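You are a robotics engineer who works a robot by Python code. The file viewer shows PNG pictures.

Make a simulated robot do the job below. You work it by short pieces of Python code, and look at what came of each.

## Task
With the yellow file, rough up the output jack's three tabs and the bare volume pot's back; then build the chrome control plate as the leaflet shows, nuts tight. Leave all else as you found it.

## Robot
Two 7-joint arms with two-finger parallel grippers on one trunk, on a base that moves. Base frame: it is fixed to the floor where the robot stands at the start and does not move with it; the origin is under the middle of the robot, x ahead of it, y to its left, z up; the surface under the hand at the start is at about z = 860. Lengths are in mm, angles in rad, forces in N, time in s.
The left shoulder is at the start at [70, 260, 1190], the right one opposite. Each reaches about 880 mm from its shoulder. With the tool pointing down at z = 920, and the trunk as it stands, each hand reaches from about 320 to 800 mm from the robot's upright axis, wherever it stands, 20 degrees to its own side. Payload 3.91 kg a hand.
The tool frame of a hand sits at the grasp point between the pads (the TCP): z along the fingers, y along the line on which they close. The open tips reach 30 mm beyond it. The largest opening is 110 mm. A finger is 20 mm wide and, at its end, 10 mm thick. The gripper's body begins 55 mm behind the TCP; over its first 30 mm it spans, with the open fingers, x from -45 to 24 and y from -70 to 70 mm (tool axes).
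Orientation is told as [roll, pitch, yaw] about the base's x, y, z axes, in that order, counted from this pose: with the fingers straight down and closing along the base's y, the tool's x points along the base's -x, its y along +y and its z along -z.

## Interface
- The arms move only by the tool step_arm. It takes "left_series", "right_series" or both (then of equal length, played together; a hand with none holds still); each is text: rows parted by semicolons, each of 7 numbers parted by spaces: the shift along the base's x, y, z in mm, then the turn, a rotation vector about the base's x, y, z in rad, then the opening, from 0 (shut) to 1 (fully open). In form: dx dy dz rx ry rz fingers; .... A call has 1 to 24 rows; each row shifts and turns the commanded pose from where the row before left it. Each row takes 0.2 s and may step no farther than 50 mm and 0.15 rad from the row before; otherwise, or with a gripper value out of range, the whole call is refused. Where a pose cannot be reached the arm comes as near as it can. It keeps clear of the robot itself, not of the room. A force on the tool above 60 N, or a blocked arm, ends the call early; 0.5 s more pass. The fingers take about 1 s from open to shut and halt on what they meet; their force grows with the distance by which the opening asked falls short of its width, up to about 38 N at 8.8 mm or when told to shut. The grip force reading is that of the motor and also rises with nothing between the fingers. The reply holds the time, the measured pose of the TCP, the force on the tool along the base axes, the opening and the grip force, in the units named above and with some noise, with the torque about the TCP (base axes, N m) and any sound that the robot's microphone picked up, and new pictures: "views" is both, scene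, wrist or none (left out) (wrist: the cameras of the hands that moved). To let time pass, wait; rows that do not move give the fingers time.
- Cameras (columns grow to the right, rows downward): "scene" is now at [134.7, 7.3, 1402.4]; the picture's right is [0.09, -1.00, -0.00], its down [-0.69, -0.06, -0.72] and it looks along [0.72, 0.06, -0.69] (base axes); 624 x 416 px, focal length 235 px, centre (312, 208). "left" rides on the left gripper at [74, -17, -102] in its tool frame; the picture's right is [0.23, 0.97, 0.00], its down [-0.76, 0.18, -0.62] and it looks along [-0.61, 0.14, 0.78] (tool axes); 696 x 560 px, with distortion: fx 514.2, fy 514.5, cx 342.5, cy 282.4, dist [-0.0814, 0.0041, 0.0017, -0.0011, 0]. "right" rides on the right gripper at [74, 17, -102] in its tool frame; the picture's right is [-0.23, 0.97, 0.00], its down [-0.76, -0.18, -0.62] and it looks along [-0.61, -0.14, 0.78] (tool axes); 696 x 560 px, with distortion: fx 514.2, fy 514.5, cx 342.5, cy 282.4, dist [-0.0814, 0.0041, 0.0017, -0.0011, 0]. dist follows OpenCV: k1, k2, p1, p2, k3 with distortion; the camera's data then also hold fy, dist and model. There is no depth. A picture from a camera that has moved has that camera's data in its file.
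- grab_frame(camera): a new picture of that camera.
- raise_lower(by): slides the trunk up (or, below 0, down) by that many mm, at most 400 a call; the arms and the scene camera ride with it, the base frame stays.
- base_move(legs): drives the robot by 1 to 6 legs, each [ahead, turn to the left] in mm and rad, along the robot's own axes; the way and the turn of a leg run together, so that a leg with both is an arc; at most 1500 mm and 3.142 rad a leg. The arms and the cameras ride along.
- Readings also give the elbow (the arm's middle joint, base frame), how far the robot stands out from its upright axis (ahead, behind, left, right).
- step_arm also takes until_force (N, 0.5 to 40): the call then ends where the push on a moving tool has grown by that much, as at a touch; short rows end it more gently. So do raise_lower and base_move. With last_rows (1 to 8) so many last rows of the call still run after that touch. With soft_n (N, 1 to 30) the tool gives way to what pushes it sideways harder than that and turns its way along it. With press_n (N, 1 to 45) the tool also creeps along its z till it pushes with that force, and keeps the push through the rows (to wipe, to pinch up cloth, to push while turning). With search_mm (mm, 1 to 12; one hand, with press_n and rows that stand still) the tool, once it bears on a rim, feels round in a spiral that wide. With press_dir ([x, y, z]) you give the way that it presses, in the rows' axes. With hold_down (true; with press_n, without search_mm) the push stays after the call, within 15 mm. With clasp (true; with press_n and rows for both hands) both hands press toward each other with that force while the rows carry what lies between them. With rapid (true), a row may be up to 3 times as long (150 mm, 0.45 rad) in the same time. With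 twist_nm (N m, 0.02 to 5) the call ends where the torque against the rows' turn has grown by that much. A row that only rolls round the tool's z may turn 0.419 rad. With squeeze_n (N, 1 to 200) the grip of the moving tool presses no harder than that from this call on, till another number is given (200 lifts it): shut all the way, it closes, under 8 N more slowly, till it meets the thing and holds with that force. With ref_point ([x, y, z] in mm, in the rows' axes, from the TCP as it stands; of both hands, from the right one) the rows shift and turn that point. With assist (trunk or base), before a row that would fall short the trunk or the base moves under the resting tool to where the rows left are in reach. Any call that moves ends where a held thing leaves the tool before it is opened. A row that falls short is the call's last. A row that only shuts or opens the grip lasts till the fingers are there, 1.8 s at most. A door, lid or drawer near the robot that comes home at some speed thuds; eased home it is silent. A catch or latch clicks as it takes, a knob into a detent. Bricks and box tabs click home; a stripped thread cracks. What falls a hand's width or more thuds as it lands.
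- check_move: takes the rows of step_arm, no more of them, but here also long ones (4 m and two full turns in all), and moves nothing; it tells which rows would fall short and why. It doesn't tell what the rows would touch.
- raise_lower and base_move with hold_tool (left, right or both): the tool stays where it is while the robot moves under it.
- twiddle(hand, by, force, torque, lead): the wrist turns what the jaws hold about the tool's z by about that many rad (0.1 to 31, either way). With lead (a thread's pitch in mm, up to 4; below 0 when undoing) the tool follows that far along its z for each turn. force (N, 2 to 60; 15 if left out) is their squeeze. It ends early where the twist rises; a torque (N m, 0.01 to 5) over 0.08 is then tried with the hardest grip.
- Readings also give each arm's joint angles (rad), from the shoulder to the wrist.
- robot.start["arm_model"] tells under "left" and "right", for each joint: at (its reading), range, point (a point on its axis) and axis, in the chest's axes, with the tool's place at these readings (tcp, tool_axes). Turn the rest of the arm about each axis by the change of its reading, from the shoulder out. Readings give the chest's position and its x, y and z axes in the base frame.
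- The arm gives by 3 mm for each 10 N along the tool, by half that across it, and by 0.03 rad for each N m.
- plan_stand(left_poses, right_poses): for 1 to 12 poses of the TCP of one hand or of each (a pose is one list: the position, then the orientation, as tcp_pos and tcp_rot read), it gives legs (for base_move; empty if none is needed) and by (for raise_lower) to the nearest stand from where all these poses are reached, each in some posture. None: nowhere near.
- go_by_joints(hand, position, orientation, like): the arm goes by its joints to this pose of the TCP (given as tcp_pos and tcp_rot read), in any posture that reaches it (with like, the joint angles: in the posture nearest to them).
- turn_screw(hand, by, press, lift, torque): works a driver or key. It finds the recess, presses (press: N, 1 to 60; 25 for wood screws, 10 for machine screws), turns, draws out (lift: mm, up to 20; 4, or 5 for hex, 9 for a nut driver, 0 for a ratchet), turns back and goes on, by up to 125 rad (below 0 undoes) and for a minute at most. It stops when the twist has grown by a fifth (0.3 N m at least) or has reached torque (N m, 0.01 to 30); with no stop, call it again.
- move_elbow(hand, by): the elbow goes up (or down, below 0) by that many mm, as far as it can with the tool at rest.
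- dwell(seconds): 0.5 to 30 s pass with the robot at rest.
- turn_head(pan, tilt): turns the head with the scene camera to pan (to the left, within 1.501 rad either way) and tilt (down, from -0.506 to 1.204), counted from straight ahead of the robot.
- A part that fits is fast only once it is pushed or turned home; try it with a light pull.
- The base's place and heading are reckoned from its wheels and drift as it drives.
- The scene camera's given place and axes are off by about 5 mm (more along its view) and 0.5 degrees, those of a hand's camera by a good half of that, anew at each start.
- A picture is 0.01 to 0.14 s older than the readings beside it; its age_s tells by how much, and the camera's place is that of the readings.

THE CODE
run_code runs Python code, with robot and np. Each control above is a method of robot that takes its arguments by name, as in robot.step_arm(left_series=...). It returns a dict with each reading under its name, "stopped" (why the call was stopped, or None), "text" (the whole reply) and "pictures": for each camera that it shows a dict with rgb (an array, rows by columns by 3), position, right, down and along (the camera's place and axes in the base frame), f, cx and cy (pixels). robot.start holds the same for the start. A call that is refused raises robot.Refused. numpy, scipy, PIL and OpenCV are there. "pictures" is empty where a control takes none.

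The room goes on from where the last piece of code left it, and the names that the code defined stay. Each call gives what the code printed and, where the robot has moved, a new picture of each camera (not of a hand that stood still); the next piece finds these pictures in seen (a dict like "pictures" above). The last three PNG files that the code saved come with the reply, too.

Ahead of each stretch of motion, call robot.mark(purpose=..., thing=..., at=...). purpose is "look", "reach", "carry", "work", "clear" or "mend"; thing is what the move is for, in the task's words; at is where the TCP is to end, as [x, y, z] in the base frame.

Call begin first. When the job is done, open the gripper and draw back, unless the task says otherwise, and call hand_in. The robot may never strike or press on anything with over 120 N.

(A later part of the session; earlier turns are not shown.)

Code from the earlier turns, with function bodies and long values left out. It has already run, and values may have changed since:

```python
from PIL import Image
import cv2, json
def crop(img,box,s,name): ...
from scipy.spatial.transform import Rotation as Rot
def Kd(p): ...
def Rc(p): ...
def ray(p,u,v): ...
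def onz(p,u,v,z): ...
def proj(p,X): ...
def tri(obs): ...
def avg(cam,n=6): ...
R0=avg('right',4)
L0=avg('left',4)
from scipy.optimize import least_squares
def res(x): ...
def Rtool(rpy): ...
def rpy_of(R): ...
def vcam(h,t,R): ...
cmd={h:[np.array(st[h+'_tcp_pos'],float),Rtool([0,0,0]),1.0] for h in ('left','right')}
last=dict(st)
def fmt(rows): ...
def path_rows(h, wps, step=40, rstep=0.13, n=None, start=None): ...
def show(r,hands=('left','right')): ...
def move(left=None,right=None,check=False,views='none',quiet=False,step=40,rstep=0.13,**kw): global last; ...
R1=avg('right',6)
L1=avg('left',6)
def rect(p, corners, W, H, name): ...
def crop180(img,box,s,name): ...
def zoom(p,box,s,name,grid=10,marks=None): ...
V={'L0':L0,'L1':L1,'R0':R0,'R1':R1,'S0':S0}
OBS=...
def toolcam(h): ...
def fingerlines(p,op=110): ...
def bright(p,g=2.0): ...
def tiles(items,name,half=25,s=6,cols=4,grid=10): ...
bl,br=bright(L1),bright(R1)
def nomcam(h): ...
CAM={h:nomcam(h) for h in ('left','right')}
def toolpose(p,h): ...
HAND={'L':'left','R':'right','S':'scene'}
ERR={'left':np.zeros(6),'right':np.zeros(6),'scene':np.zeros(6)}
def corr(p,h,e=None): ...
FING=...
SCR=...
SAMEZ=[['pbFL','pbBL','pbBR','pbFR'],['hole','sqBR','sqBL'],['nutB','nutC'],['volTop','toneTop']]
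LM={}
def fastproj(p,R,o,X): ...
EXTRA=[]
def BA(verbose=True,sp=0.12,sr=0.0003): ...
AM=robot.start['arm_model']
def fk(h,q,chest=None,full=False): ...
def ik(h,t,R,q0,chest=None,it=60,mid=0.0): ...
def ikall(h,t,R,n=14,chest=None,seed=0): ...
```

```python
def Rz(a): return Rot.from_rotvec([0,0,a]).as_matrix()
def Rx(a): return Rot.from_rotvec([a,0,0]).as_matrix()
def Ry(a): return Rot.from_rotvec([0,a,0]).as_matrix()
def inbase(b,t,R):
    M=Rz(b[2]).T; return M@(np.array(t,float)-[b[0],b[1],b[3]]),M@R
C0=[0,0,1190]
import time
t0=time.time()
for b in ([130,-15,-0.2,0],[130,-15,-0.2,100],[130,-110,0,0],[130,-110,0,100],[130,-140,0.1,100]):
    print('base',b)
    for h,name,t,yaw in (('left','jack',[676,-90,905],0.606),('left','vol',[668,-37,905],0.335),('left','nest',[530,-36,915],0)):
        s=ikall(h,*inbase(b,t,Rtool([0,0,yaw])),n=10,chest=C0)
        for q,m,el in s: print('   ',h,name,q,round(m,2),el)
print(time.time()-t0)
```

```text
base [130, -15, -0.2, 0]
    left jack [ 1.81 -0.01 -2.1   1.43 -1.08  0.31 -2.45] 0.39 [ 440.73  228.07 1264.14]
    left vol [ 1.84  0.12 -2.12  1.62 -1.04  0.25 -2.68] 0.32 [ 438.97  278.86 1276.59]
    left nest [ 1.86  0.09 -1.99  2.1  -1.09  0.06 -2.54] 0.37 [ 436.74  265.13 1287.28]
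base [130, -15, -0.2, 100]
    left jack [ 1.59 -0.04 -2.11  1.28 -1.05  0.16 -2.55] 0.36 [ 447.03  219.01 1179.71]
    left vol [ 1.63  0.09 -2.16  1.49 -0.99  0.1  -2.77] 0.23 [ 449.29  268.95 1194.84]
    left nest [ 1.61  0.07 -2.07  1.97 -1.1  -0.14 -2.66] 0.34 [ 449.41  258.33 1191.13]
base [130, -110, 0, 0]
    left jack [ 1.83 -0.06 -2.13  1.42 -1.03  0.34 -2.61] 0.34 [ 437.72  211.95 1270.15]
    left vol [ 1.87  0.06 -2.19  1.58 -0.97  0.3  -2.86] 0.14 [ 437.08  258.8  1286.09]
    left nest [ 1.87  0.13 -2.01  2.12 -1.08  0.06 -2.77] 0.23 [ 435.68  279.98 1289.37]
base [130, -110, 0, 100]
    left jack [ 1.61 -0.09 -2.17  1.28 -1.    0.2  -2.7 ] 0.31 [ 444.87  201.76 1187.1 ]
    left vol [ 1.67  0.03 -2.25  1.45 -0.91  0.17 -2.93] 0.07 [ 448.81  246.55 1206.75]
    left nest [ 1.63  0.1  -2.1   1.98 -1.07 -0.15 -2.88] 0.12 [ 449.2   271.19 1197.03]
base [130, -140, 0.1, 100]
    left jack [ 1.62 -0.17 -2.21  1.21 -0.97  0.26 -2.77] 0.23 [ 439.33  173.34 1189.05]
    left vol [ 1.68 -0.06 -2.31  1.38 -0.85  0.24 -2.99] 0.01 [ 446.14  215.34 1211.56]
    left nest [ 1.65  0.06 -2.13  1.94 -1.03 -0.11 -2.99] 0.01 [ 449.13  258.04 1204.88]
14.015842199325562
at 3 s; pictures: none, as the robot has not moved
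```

```python
B=[130,-13,-0.2,0]
def follow(h,q,poses,b=B,n=8):
    # follow straight task-space segments with min-norm IK
    T,R=fk(h,q,C0); worst=9; emax=0
    for t1,R1_ in poses:
        t1,R1_=inbase(b,t1,R1_); rv=Rot.from_matrix(R1_@R.T).as_rotvec()
        for i in range(1,n+1):
            q,e,m=ik(h,T+(t1-T)*i/n,Rot.from_rotvec(rv*i/n).as_matrix()@R,q,C0,it=14,mid=0.3)
            worst=min(worst,m);emax=max(emax,e)
        T,R=t1,R1_
    return q,emax,m
qL,e,m=follow('left',last['left_joint angles'],[([676,-90,905],Rtool([0,0,0.606-np.pi]))]);print(qL,e,m)
AL=0.2
qR,e,m=follow('right',last['right_joint angles'],[([535,-371,893],Rtool([0,-AL,0.468]))]);print(qR,e,m)
def Rright(f,n,al=AL):
    z=n*np.cos(al)+f*np.sin(al); x=-(f*np.cos(al)-n*np.sin(al)); return np.array([x,np.cross(z,x),z]).T
resu=[]
Mb=Rz(B[2])
for P in ([500,0,1080],):
  Pw=Mb@np.array(P,float)+[B[0],B[1],0]
  for el in (0,0.4):
    for az in (-0.3,0,0.3):
      jz=Mb@Rz(az)@np.array([0,np.cos(el),np.sin(el)]); e1=Mb@Rz(az)@np.array([1.,0,0]); e2=np.cross(e1,jz)
      for rho in np.radians(np.arange(0,360,45)):
        xL=e1*np.cos(rho)+e2*np.sin(rho); RL=np.array([xL,np.cross(-jz,xL),-jz]).T
        q1,ea,ma=follow('left',qL,[(Pw+jz*15,RL)],n=5)
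        if ea>3: continue
        for sg in (1,-1):
            f=sg*RL[:,1]; RR=Rright(f,jz)
            q2,eb,mb=follow('right',qR,[(Pw-f*60-jz*27,RR)],n=5)
            if eb>3: continue
            resu.append((np.abs(q1-qL).sum()+np.abs(q2-qR).sum(),el,az,round(np.degrees(rho)),sg,round(ma,2),round(mb,2),Mb.T@f,q1,q2))
for r_ in sorted(resu,key=lambda r:r[0])[:25]: print(round(r_[0],1),*r_[1:])
```

```text
[ 1.77 -0.   -2.03  1.4  -1.15  0.27  0.66] 4.3282944951800995e-13 0.3166852130174551
[ 1.68  0.82 -1.88  2.12 -1.17 -0.17  2.17] 4.827694937342259e-13 0.29160859745556444
6.9 0.4 -0.3 270 1 0.73 0.25 [ 0.96 -0.3  -0.  ] [ 1.47  0.56 -1.35  1.71 -0.73  0.63  1.17] [ 0.59  0.58 -1.21  2.26  0.34 -0.13  2.3 ]
7.2 0 0 315 1 0.59 0.43 [ 0.71 -0.    0.71] [ 1.12  0.69 -1.23  1.92 -0.28  0.35  0.45] [ 0.86  0.75 -1.24  2.08 -0.05  0.21  1.86]
7.4 0 -0.3 315 1 0.84 0.27 [ 0.68 -0.21  0.71] [ 1.2   0.58 -1.24  1.67 -0.45  0.77  0.37] [ 0.74  0.69 -1.26  2.25  0.14 -0.22  1.67]
7.5 0.4 0 315 1 0.56 0.61 [ 0.71 -0.28  0.65] [ 1.43  0.66 -1.35  1.95 -0.6   0.24  0.63] [ 0.65  0.57 -1.21  1.9   0.23  0.5   1.79]
7.5 0 0 270 1 0.59 0.2 [ 1. -0. -0.] [ 1.06  0.67 -1.14  1.92 -0.36  0.34  1.22] [ 0.97  0.78 -1.16  2.27 -0.22 -0.06  2.8 ]
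7.6 0.4 -0.3 315 1 0.78 0.5 [ 0.59 -0.47  0.65] [ 1.49  0.56 -1.39  1.71 -0.69  0.64  0.4 ] [ 0.56  0.51 -1.26  2.01  0.42  0.22  1.54]
7.6 0.4 0 270 1 0.56 0.37 [ 1.  0. -0.] [ 1.4   0.65 -1.29  1.95 -0.64  0.24  1.4 ] [ 0.65  0.67 -1.08  2.14  0.07  0.22  2.6 ]
7.7 0 -0.3 270 1 0.85 0.09 [ 0.96 -0.3  -0.  ] [ 1.15  0.56 -1.15  1.66 -0.55  0.76  1.11] [ 0.94  0.69 -1.3   2.42  0.02 -0.59  2.63]
8.4 0 0.3 315 1 0.38 0.66 [0.68 0.21 0.71] [ 1.06  0.72 -1.25  2.13 -0.14 -0.1   0.44] [ 0.94  0.7  -1.19  1.86 -0.26  0.64  1.89]
8.5 0.4 0.3 315 1 0.36 0.77 [ 0.76 -0.05  0.65] [ 1.43  0.68 -1.35  2.15 -0.57 -0.18  0.84] [ 0.7   0.54 -1.12  1.74  0.01  0.82  1.93]
8.6 0 0.3 270 1 0.38 0.22 [ 0.96  0.3  -0.  ] [ 1.    0.71 -1.17  2.13 -0.2  -0.11  1.22] [ 0.96  0.74 -1.01  2.04 -0.46  0.42  2.78]
8.9 0 -0.3 0 1 0.84 0.51 [0. 0. 1.] [ 1.24  0.59 -1.32  1.67 -0.36  0.78 -0.38] [ 0.81  0.7  -1.28  2.01  0.11  0.15  0.98]
8.9 0.4 -0.3 90 -1 0.79 0.25 [ 0.96 -0.3  -0.  ] [ 1.57  0.58 -1.54  1.72 -0.55  0.66 -1.9 ] [ 0.59  0.58 -1.21  2.26  0.34 -0.13  2.3 ]
9.1 0.4 0 90 -1 0.56 0.37 [ 1.  0. -0.] [ 1.51  0.67 -1.47  1.96 -0.5   0.25 -1.7 ] [ 0.65  0.67 -1.08  2.14  0.07  0.22  2.6 ]
9.1 0.4 0.3 270 1 0.36 0.29 [ 0.96  0.3  -0.  ] [ 1.39  0.67 -1.29  2.15 -0.61 -0.19  1.62] [ 0.65  0.61 -0.85  1.94 -0.29  0.61  2.71]
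9.3 0 -0.3 315 -1 0.84 0.55 [-0.68  0.21 -0.71] [ 1.2   0.58 -1.24  1.67 -0.45  0.77  0.37] [ 1.28  0.74 -1.22  1.96 -0.4   0.19 -0.94]
9.3 0 0 90 -1 0.59 0.2 [ 1. -0. -0.] [ 1.24  0.71 -1.43  1.92 -0.11  0.36 -1.85] [ 0.97  0.78 -1.16  2.27 -0.22 -0.06  2.8 ]
9.3 0 0 0 1 0.59 0.72 [0. 0. 1.] [ 1.16  0.7  -1.31  1.92 -0.22  0.35 -0.31] [ 0.92  0.67 -1.28  1.8  -0.06  0.55  1.09]
9.4 0 -0.3 270 -1 0.85 0.7 [-0.96  0.3   0.  ] [ 1.15  0.56 -1.15  1.66 -0.55  0.76  1.11] [ 1.17  0.72 -1.3   1.82 -0.2   0.39 -0.31]
9.5 0.4 -0.3 0 1 0.8 0.76 [-0.12 -0.37  0.92] [ 1.51  0.57 -1.43  1.71 -0.65  0.64 -0.37] [ 0.66  0.49 -1.27  1.75  0.41  0.52  0.91]
9.5 0.4 0 0 1 0.56 0.87 [-0.   -0.39  0.92] [ 1.46  0.66 -1.39  1.95 -0.56  0.25 -0.15] [ 0.74  0.46 -1.25  1.6   0.27  0.81  1.11]
9.6 0 -0.3 180 -1 0.5 0.51 [ 0. -0.  1.] [ 1.    0.45 -0.8   1.62 -0.95  0.67  2.51] [ 0.81  0.7  -1.28  2.01  0.11  0.15  0.98]
9.7 0 -0.3 90 -1 0.83 0.09 [ 0.96 -0.3  -0.  ] [ 1.32  0.61 -1.49  1.68 -0.18  0.79 -1.87] [ 0.94  0.69 -1.3   2.42  0.02 -0.59  2.63]
9.8 0 -0.3 225 -1 0.76 0.68 [-0.68  0.21  0.71] [ 1.09  0.53 -1.01  1.65 -0.7   0.73  1.83] [ 0.98  0.7  -1.29  1.84 -0.02  0.37  0.34]
9.9 0.4 -0.3 270 -1 0.73 0.83 [-0.96  0.3   0.  ] [ 1.47  0.56 -1.35  1.71 -0.73  0.63  1.17] [ 0.95  0.62 -1.27  1.69  0.17  0.62 -0.44]
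at 3 s; pictures: none, as the robot has not moved
```

```python
S1=avg('scene',6);V['S1']=S1
zoom(bright(S1,2.2),(200,260,624,416),3.3,'a.png',grid=20)
print(last['stands out'],last['left_elbow'],last['right_elbow'])
print(onz(S1,282,353,0),onz(S1,485,378,0),onz(S1,312,401,300))
```

```text
[607.0, 284.0, 327.0, 576.0] [409.9, 157.3, 1328.0] [265.9, -497.1, 1414.9]
[479.18 195.66   0.  ] [ 460.33 -815.81    0.  ] [263.17  18.69 300.  ]
at 3 s; pictures: a.png
```

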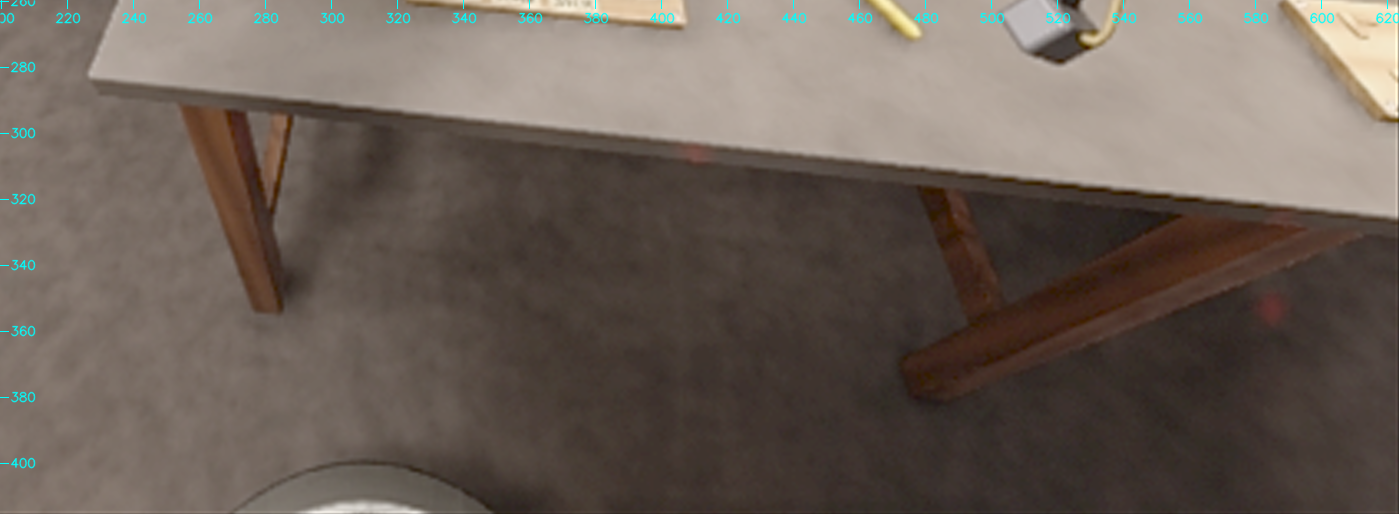

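```python
robot.mark(purpose='reach',thing='output jack (stand closer to the bench)',at=[671,-164,1020])
r=robot.base_move(legs=[[130,-0.2]]); last.update(r); show(r); print(r['robot x, y, heading'],r['chest position'],r['chest axes'],r['stands out'])
def snap(h,name,n=4):
    p=avg(h,n); V[name]=p
    if h!='scene':
        t,R=toolpose(p,h); print(name,'tool',t,np.round(rpy_of(R),4))
    return p
L2=snap('left','L2');R2=snap('right','R2')
for h,p in (('left',L2),('right',R2)):
    t,R=toolpose(p,h); cmd[h]=[t,R,1.0]
```

```text
t 4.9 stopped: None
  left pos [671.3, -163.9, 1019.4] rot [0.001, 0.003, -0.416] F [1.3, -0.1, 0.1] T [-0.01, 0.01, -0.03] open 110.2 gf 0.0 q [1.997, -0.209, -2.049, 1.18, -1.196, 0.6, 2.754]
  right pos [556.9, -380.9, 1079.5] rot [0.006, -0.846, -0.025] F [0.3, -0.1, -0.8] T [0.04, 0.0, 0.03] open 110.0 gf 0.0 q [2.519, 0.707, -2.559, 2.512, -0.682, -0.618, 2.871]
[129.4, -10.0, -0.198] [131.9, -15.3, 1189.0] [[0.9802, -0.1978, -0.0014], [0.1978, 0.9802, 0.0013], [0.0011, -0.0015, 1.0]] [609.0, 284.0, 326.0, 575.0]
L2 tool [ 672.66 -163.58 1019.28] [ 0.    0.   -0.42]
R2 tool [ 556.04 -380.39 1079.92] [ 0.01 -0.85 -0.03]
at 5 s; pictures: scene, right, left
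```

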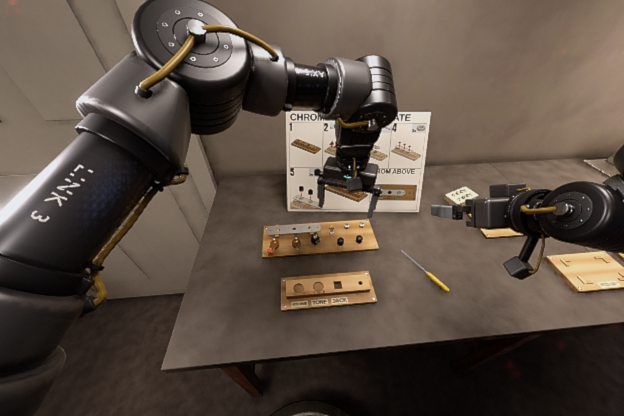

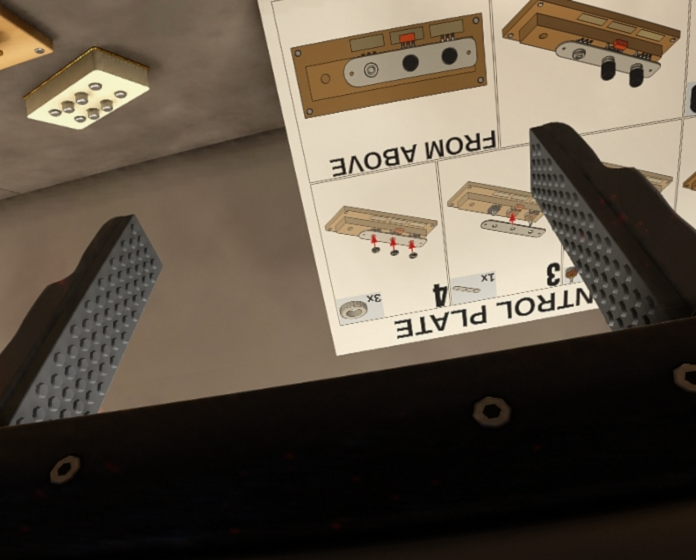

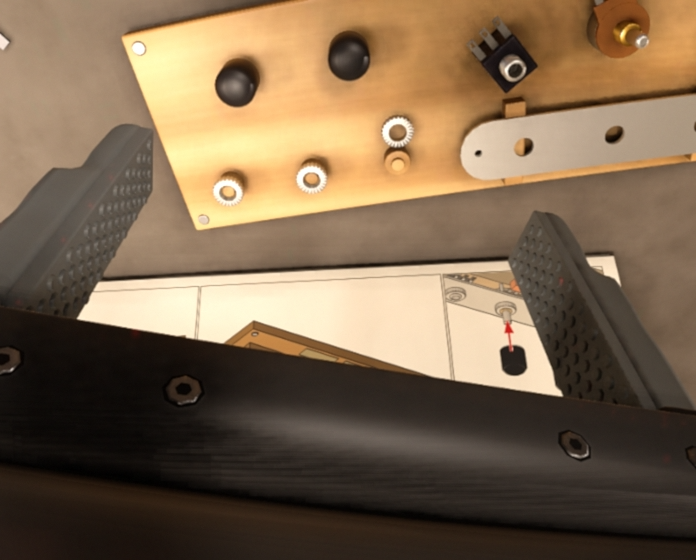

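```python
np.set_printoptions(precision=3,suppress=True,linewidth=170)
def C(name): return corr(V[name],HAND[name[0]])
zoom(L2,(450,0,696,190),6,'a.png',marks=[proj(C('L2'),LM[k]) for k in ('volTop','plMid')])
zoom(L2,(115,20,430,240),4.5,'b.png',marks=[proj(C('L2'),LM[k]) for k in ('pbFR','pbBR','nutB','nutC')])
zoom(L1,(100,220,300,360),7,'c.png')
print(onz(C('L2'),612,255,862),onz(C('L2'),100,280,862))
```

```text
[812.779 -17.903 862.   ] [ 770.365 -344.503  862.   ]
at 5 s; pictures: a.png, b.png, c.png
```

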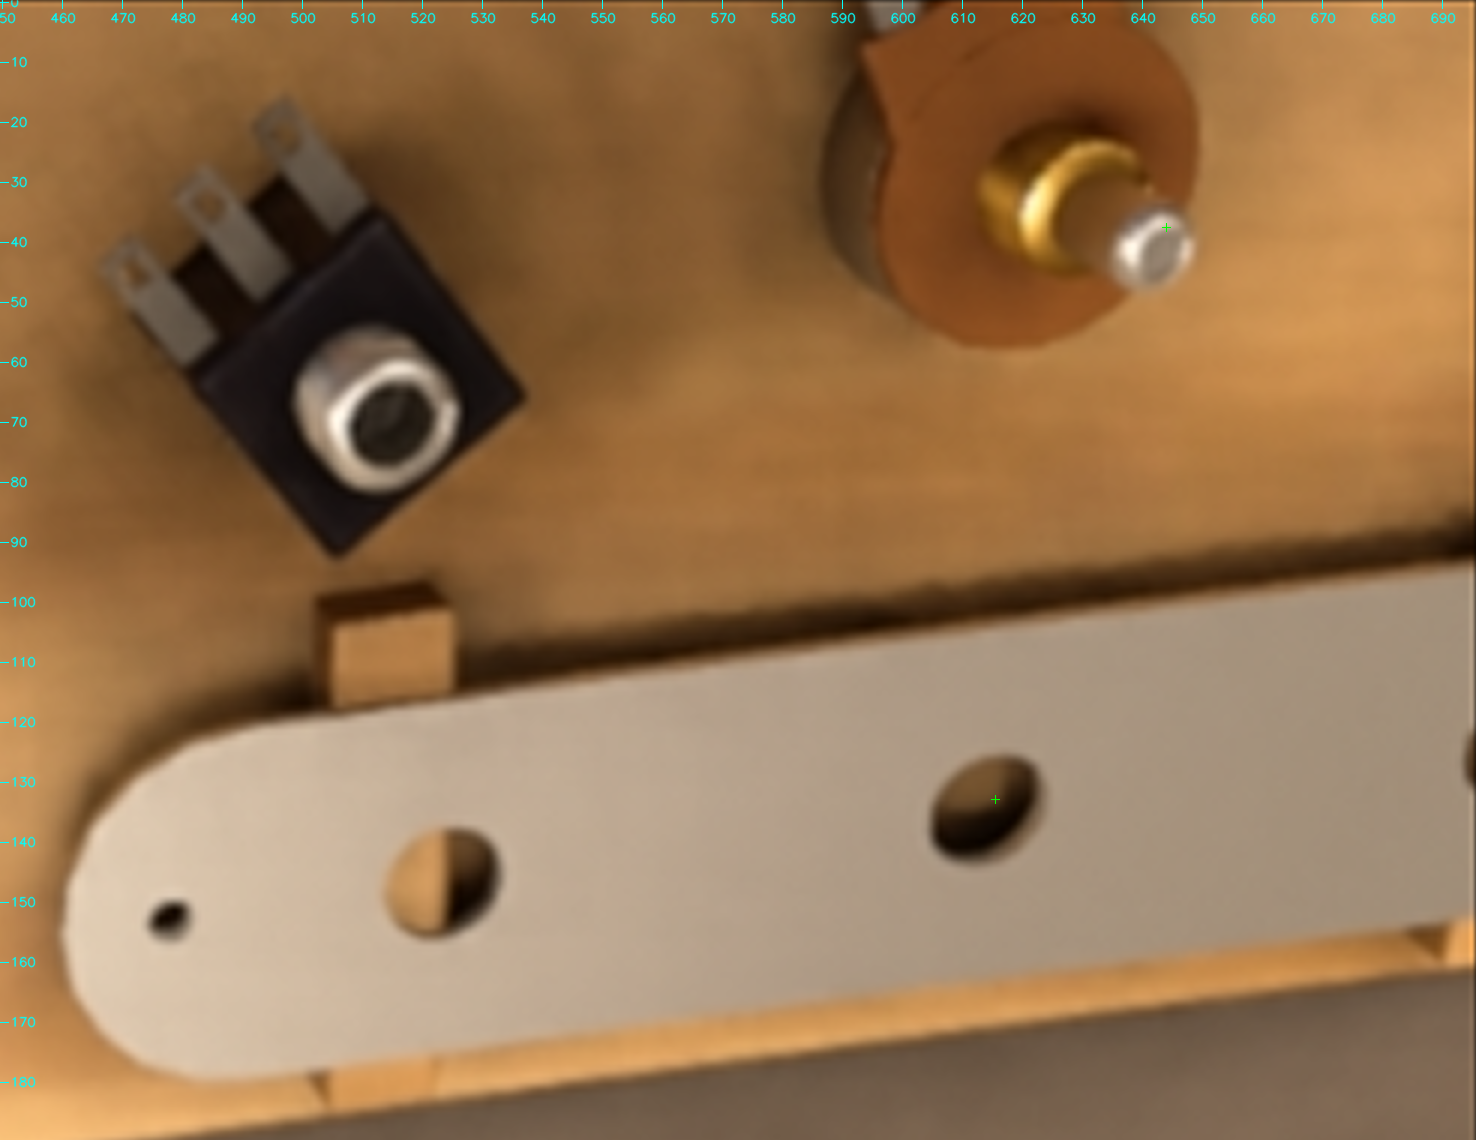

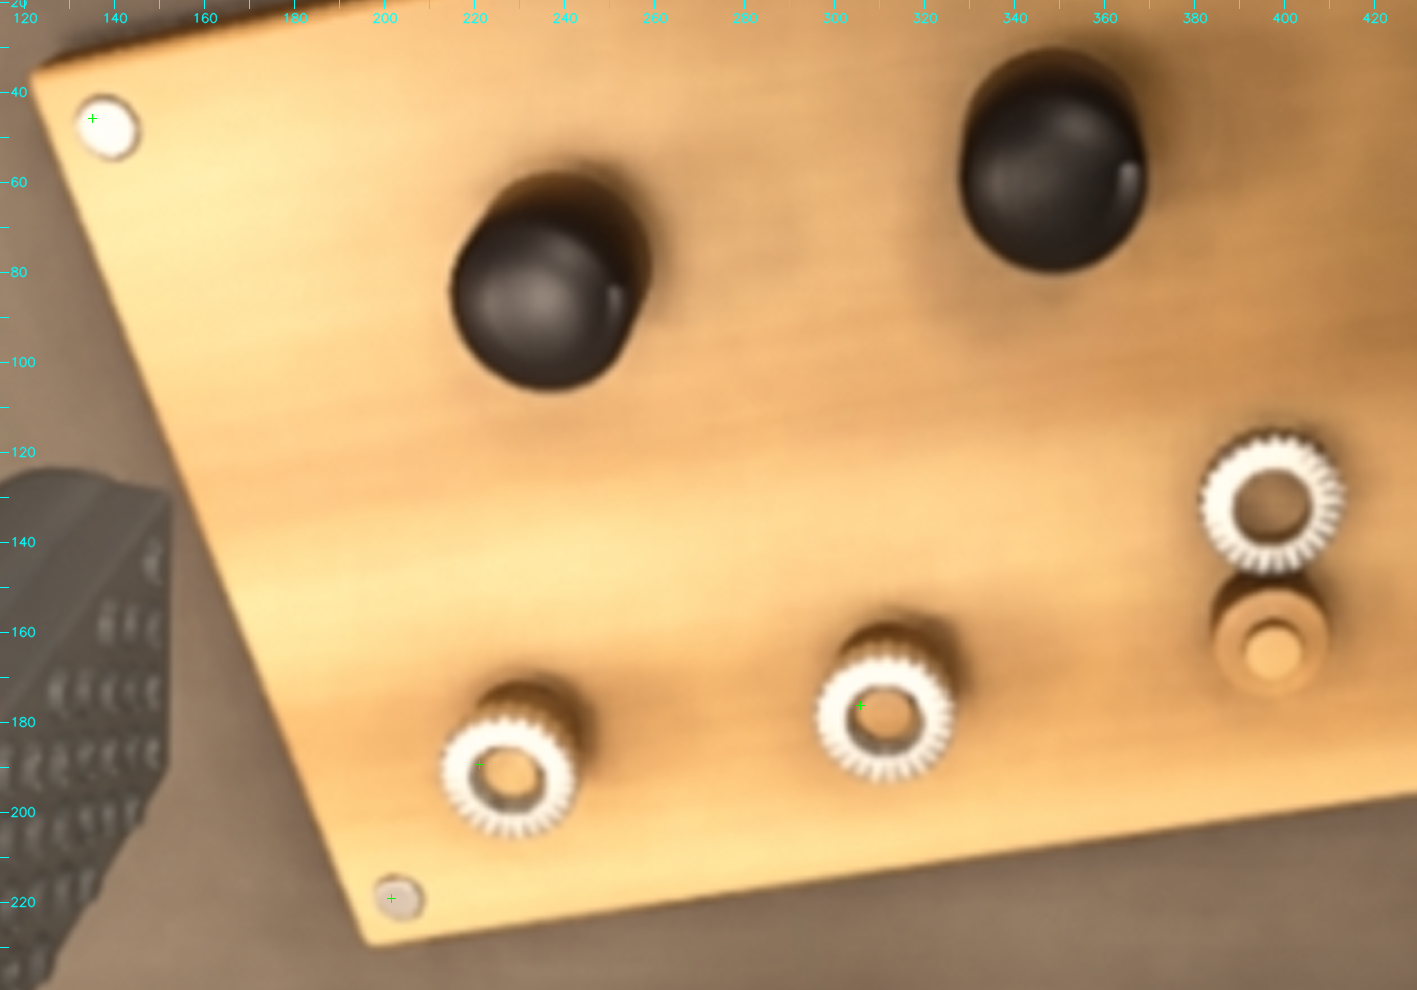

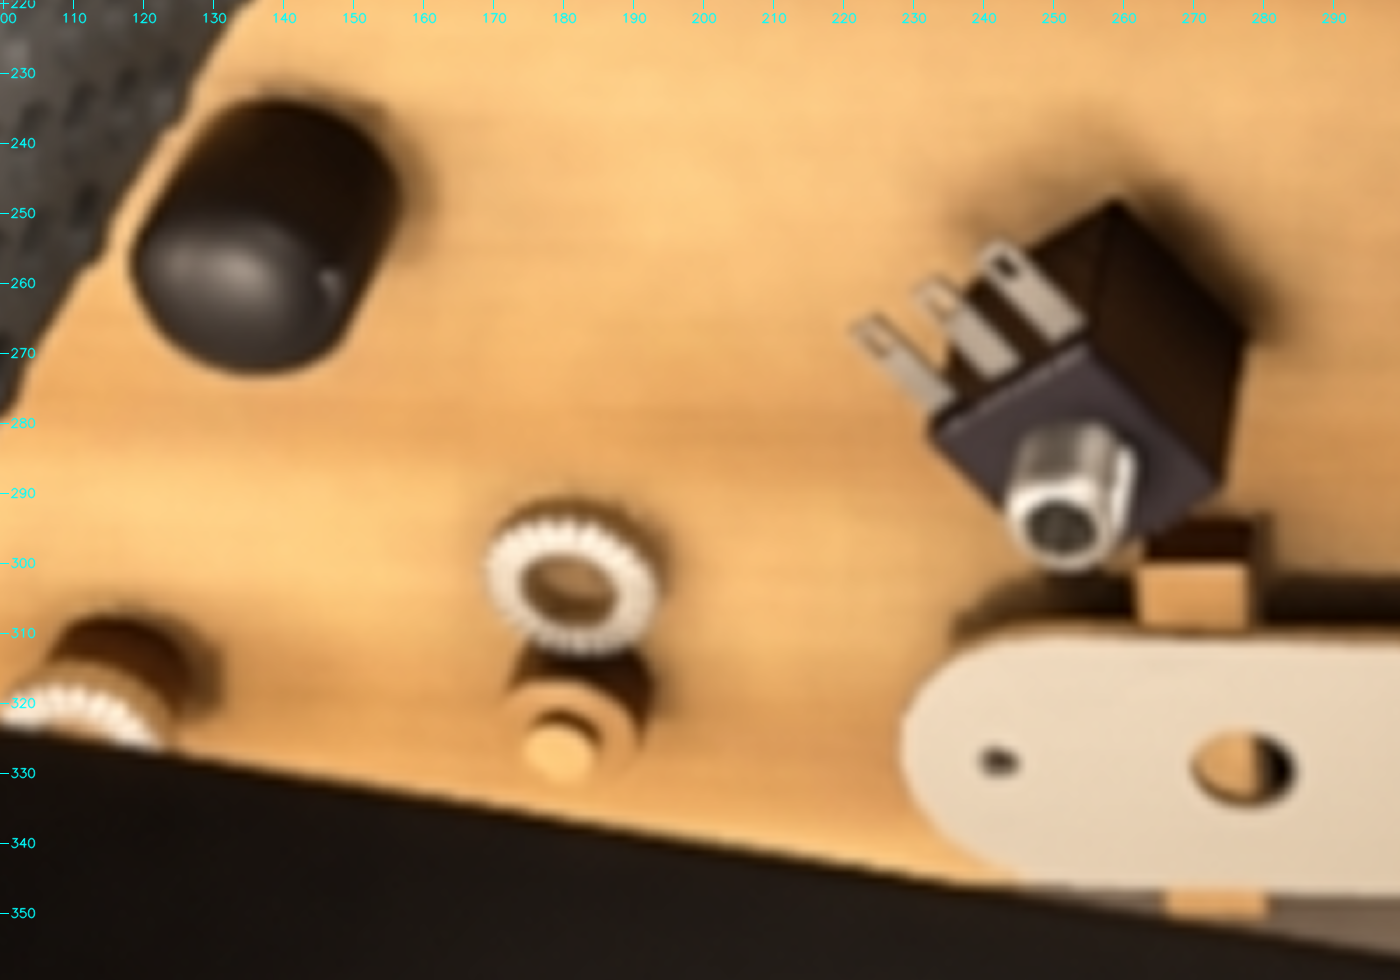

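```python
def add(view,d):
    for k,uv in d.items(): OBS.setdefault(k,{})[view]=uv
add('L2',dict(pbFR=(138.3,47.8),pbBR=(203.0,219.0),nutC=(227.3,192.6),nutB=(311.2,179.7),nutA=(397.3,131.8),pegA=(397.5,164.6),volTop=(642.4,41.4),plMid=(614.3,134.8),plR=(523.4,146.8),plRs=(478.2,153.0),
  jA=(481.3,63.2),jB=(512.8,35.5),jC=(537.5,65.7),jD=(505.8,93.0),jTop=(514.8,70.2),jt1=(468.9,41.5),jt2=(481.2,29.8),jt3=(494.7,18.3),volW1=(593.0,7.3)))
add('L1',dict(nutA=(181.0,303.4),pegA=(179.4,327.3),plR=(277.2,329.6),plRs=(242.2,328.5),plL=(417.9,332.9),plLs=(452.2,333.6),jA=(232.0,282.0),jB=(254.6,268.8),jC=(274.6,289.0),jTop=(251.2,294.6),jt1=(222.8,265.8),jt2=(232.0,260.0),jt3=(241.3,254.8),jigBL=(422.9,89.3)))
SAMEZ=[['pbFL','pbBL','pbBR','pbFR'],['hole','sqBR','sqBL'],['nutB','nutC'],['volTop','toneTop'],['jA','jB','jC','jD'],['jt1','jt2','jt3'],['plMid','plR','plRs','plL','plLs'],['jigBR','jigBL']]
EPOCH0={'L0','L1','R0','R1','S0','S1'}; EP=np.zeros(4)
import inspect
def BA(verbose=True,sp=0.12,sr=0.0003,only=None):
    global EP
    names=list(OBS); views=sorted({v for o in OBS.values() for v in o})
    X0=[]
    for k in names:
        o=OBS[k]
        if k in LM: X0.append(LM[k])
        elif len(o)>1: X0.append(tri([(corr(V[n],HAND[n[0]]),*uv) for n,uv in o.items()])[0])
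        else:
            (n,uv),=o.items(); X0.append(onz(corr(V[n],HAND[n[0]]),*uv,875))
    RV={v:Rc(V[v]) for v in views}
    idx={v:[i for i,k in enumerate(names) if v in OBS[k]] for v in views}; UV={v:np.array([OBS[names[i]][v] for i in idx[v]],float) for v in views}
    x0=np.r_[ERR['left'],ERR['right'],ERR['scene'],10,30,23.7,24.7,-64,23.9,44.9,-64,EP,np.ravel(X0),np.zeros(6*len(views))]
    def res(x,rep=False):
        E={'left':x[:6],'right':x[6:12],'scene':x[12:18]}; w,zt=x[18:20]; sc=x[20:26].reshape(2,3); ep=x[26:30]; XX=x[30:30+3*len(names)].reshape(-1,3); X=dict(zip(names,XX))
        dv=dict(zip(views,x[30+3*len(names):].reshape(-1,6)))
        out=[ep/np.array([3,3,0.3,0.005])]
        for h in E:
            k=2 if h=='scene' else 1
            out+= [E[h][:3]/np.array([2.5,2.5,4.5])/k,E[h][3:]/0.005/k]
        out+=[[(w-10)/0.5,(zt-30)/0.4],(sc-np.array([[22,30,-62],[22,55,-62]])).ravel()/20]
        tc={h:(CAM[h][1]@cv2.Rodrigues(E[h][3:])[0],CAM[h][0]+CAM[h][1]@E[h][:3]) for h in CAM}
        for h,sx,sy,op,u,v in FING:
            e=fastproj(L0,*tc[h],np.array([sx*w,sy*op/2,zt]))[0]-[u,v]; out.append(e/0.7)
            if rep and only is None: print('fing',h,sx,sy,op,np.round(e,1))
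        for h,i,sy,u,v in SCR:
            e=fastproj(L0,*tc[h],sc[i]*[1,sy,1])[0]-[u,v]; out.append(e/0.5)
        es={k:[] for k in names}; Re=cv2.Rodrigues(np.array([0,0,ep[3]]))[0]; c0=np.array([600,-100,0.])
        for v in views:
            e=E[HAND[v[0]]]+dv[v]; Rv,ov=RV[v]@cv2.Rodrigues(e[3:])[0],np.array(V[v]['position'])+RV[v]@e[:3]
            if v in EPOCH0: Rv,ov=Re@Rv,Re@(ov-c0)+c0+ep[:3]
            out+=[dv[v][:3]/sp,dv[v][3:]/sr]
            er=fastproj(V[v],Rv,ov,XX[idx[v]])-UV[v]; out.append(er/0.4)
            if rep:
                for i,e_ in zip(idx[v],er): es[names[i]].append('%s(%.1f %.1f)'%(v,*e_))
        out.append((XX[:,2]-880)/50)
        if rep:
            for k in names:
                if only is None or any(v in OBS[k] for v in only): print(k,np.round(X[k],2),*es[k])
        for g in SAMEZ:
            z=np.array([X[k][2] for k in g if k in X]); out.append((z-z.mean())/0.1)
        for f in EXTRA: out.append(np.atleast_1d(f(X)))
        if rep: print('w,zt',round(w,2),round(zt,2),'ep',ep); print('view dev',{v:np.round(dv[v][:3],2).tolist() for v in views})
        return np.concatenate([np.ravel(o) for o in out])
    r=least_squares(res,x0,loss='soft_l1',f_scale=2.0,x_scale='jac',max_nfev=30)
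    x=r.x; ERR['left'],ERR['right'],ERR['scene']=x[:6].copy(),x[6:12].copy(),x[12:18].copy(); EP=x[26:30].copy()
    LM.update(zip(names,x[30:30+3*len(names)].reshape(-1,3)))
    if verbose: res(x,True)
    sd=np.sqrt(np.diag(np.linalg.inv(r.jac.T@r.jac)))
    for i,h in enumerate(('left','right')): print(h,ERR[h][:3],np.degrees(ERR[h][3:]),'sd',sd[6*i:6*i+3],np.degrees(sd[6*i+3:6*i+6]))
    print('cost',r.cost,'n',len(r.fun)-len(x))
BA(only=['L2','L1'])
jc=np.mean([LM[k] for k in ('jA','jB','jC','jD')],0); d=(LM['jC']+LM['jD']-LM['jA']-LM['jB'])/2; s=(LM['jB']+LM['jC']-LM['jA']-LM['jD'])/2
print(jc,np.linalg.norm(d),np.linalg.norm(s),np.arctan2(d[1],d[0]),np.arctan2(s[1],s[0])-np.pi/2)
for n,(u,v) in dict(end=(199.8,59),neck=(265.5,126),bl0=(277.3,138.3),tip=(342.7,205.3)).items(): print(n,onz(C('R0'),u,v,866))
move(left=[([679,-90,975],Rtool([0,0,-2.53]),0.42)],right=[([538,-368,965],Rtool([0,-0.2,0.468]),0.35,17)],check=True)
```

```text
pbFL [648.55  49.58 870.96] L0(-0.2 -0.1) L1(0.2 0.1)
pbBL [744.1   46.67 870.97] L0(0.2 -0.4) L1(-0.1 0.4)
volTop [670.31 -37.64 901.9 ] L0(0.3 0.5) L1(-0.2 -0.1) L2(-0.1 -0.3)
toneTop [673.2   20.97 901.85] L0(-0.4 -0.0) L1(0.3 0.1)
plMid [721.49 -35.39 881.18] L0(-0.0 -0.4) L1(0.0 0.2) L2(0.1 0.1)
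volW1 [658.45 -51.62 882.81] L0(0.2 0.4) L1(-0.3 0.0) L2(0.0 -0.2)
volW2 [652.3  -34.78 883.79] L0(0.1 -0.1) L1(-0.1 0.1)
toneW1 [655.84  20.05 882.21] L0(-0.0 0.1) L1(0.0 -0.1)
toneW2 [663.54  36.04 882.5 ] L0(0.0 -0.1) L1(-0.0 0.1)
jigBR [ 562.47 -206.34  870.45] L1(-0.0 0.0) R0(0.0 -0.0)
hole [ 530.24 -179.89  885.84] L1(-0.1 -0.0) R0(0.1 0.0)
sqBR [ 541.54 -135.53  885.84] L1(-0.0 -0.2) R0(0.1 0.2)
sqBL [ 541.96 -116.55  885.86] L1(0.2 -0.2) R0(-0.2 0.3)
pbBR [ 735.89 -258.22  871.  ] L2(0.1 0.1) R0(-0.1 -0.1) R1(-0.1 -0.3)
nutC [ 716.28 -234.75  883.34] L2(-0.2 0.1) R0(0.4 0.3) R1(0.0 -0.3)
nutB [ 717.54 -189.74  883.34] L2(-0.1 0.0) R0(0.2 0.1) R1(-0.1 -0.1)
pbFR [ 640.08 -255.82  870.97] L2(-0.1 -0.0) R0(0.1 0.1)
nutA [ 703.5  -142.66  875.32] L1(0.1 0.1) L2(-0.1 -0.1)
pegA [ 718.14 -144.98  882.02] L1(-0.0 -0.0) L2(0.0 0.0)
plR [720.2  -81.32 881.2 ] L1(0.1 -0.0) L2(-0.1 0.0)
plRs [ 719.55 -104.07  881.19] L1(0.1 0.1) L2(-0.1 -0.0)
jA [ 671.95 -102.86  892.07] L1(-0.2 -0.3) L2(0.2 0.2)
jB [662.52 -88.98 892.05] L1(-0.4 -0.1) L2(0.3 0.1)
jC [677.08 -78.47 892.07] L1(0.1 -0.1) L2(-0.1 0.1)
jD [686.98 -92.52 892.06] L2(-0.0 -0.0)
jTop [674.54 -90.68 900.46] L1(0.1 0.1) L2(-0.0 -0.0)
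jt1 [ 662.62 -107.26  889.17] L1(0.1 -0.2) L2(-0.1 0.1)
jt2 [ 658.66 -101.67  889.15] L1(-0.2 0.0) L2(0.2 -0.0)
jt3 [654.95 -95.85 889.16] L1(-0.0 -0.1) L2(0.0 0.0)
plL [722.45  10.28 881.19] L1(-0.0 0.0)
plLs [722.97  32.91 881.19] L1(0.0 0.0)
jigBL [568.28  -0.48 870.45] L1(-0.0 0.0)
w,zt 9.66 28.07 ep [ 1.063 -0.019 -0.236 -0.002]
view dev {'L0': [0.02, -0.0, 0.03], 'L1': [-0.06, -0.06, -0.07], 'L2': [-0.0, 0.02, -0.03], 'R0': [0.08, 0.14, 0.02], 'R1': [-0.03, -0.09, -0.05]}
left [-0.037  1.584  0.708] [-0.278 -0.303  0.085] sd [0.23  0.431 0.506] [0.126 0.085 0.046]
right [3.051 0.751 6.478] [-0.011  0.231  0.15 ] sd [0.235 0.403 0.486] [0.108 0.079 0.051]
cost 28.75945091559313 n 121
[674.631 -90.71  892.063] 18.098118586725427 16.98685167575664 0.6137429569914914 0.6054808427000151
end [ 495.1   -388.581  866.   ]
neck [ 548.423 -361.495  866.   ]
bl0 [ 558.967 -356.259  866.   ]
tip [ 622.159 -323.95   866.   ]
every row is in reach
at 5 s; pictures: scene
```

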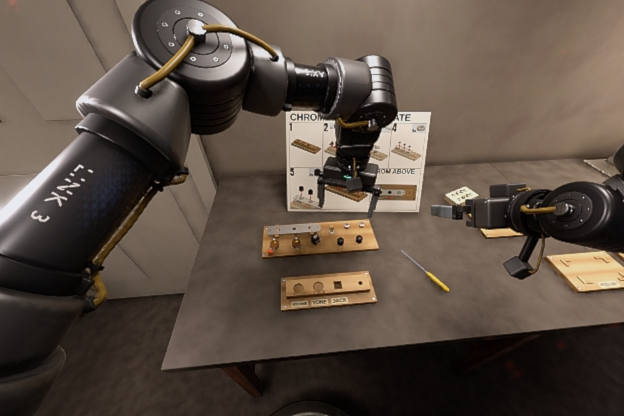

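```python
robot.mark(purpose='reach',thing='output jack (left hand) and yellow file (right hand)',at=[676,-90,960])
r=move(left=[([676,-90,960],Rtool([0,0,-2.532]),0.36,17)],right=[([531,-370,945],Rtool([0,-0.2,0.468]),0.3,17)])
L3=snap('left','L3');R3=snap('right','R3')
print(cmd['left'][0],cmd['right'][0])
```

```text
t 9.3 stopped: None
  left pos [673.9, -88.9, 960.5] rot [-0.008, -0.004, -2.533] F [0.2, 0.2, 0.2] T [0.02, 0.03, 0.01] open 39.3 gf 0.1 q [2.018, -0.059, -2.251, 1.503, -0.89, 0.496, 0.813]
  right pos [532.1, -367.4, 946.1] rot [-0.001, -0.202, 0.466] F [0.3, -0.1, 0.5] T [0.0, -0.04, 0.03] open 33.1 gf 0.2 q [2.021, 0.759, -2.183, 2.201, -0.995, -0.038, 2.272]
  * left joints allow a turn about the tool's z of [4.014, -2.443]
  * right joints allow a turn about the tool's z of [0.698, -5.236]
L3 tool [673.893 -88.755 962.303] [-0.007 -0.004 -2.533]
R3 tool [ 531.326 -369.422  946.298] [-0.002 -0.204  0.466]
[676. -90. 960.] [ 531. -370.  945.]
at 9 s; pictures: scene, right, left
```

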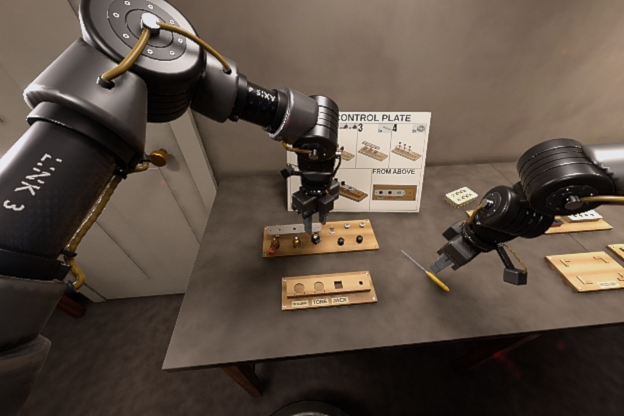

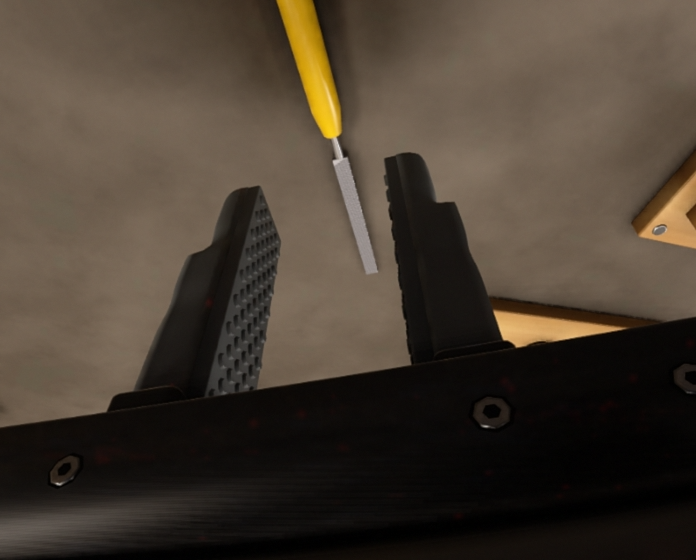

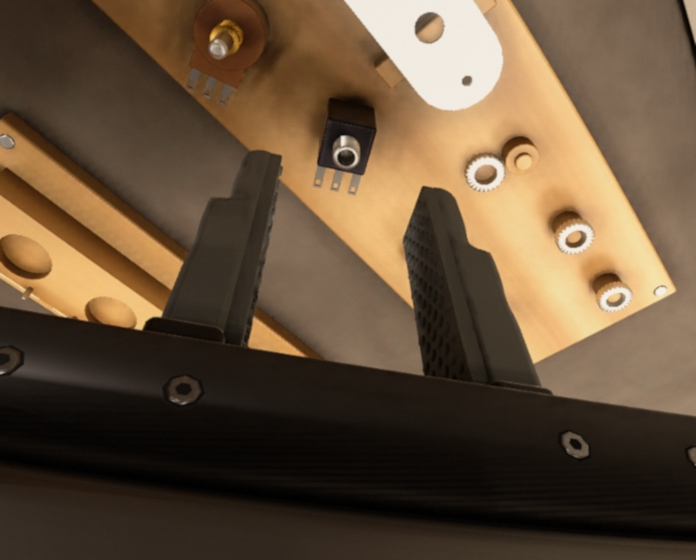

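```python
def pm(view,keys): return [proj(C(view),LM[k]) for k in keys]
zoom(bright(L3,1.4),(180,0,490,210),4.8,'a.png',marks=pm('L3',['jA','jB','jC','jD','jTop','jt1','jt2','jt3','volTop','volW1','volW2','plR','plRs']))
zoom(L3,(410,120,696,330),5,'b.png',marks=pm('L3',['nutA','nutB','nutC','pegA','pbBR']))
zoom(bright(R3,1.3),(240,100,420,290),6,'c.png')
```

```text
at 9 s; pictures: a.png, b.png, c.png
```

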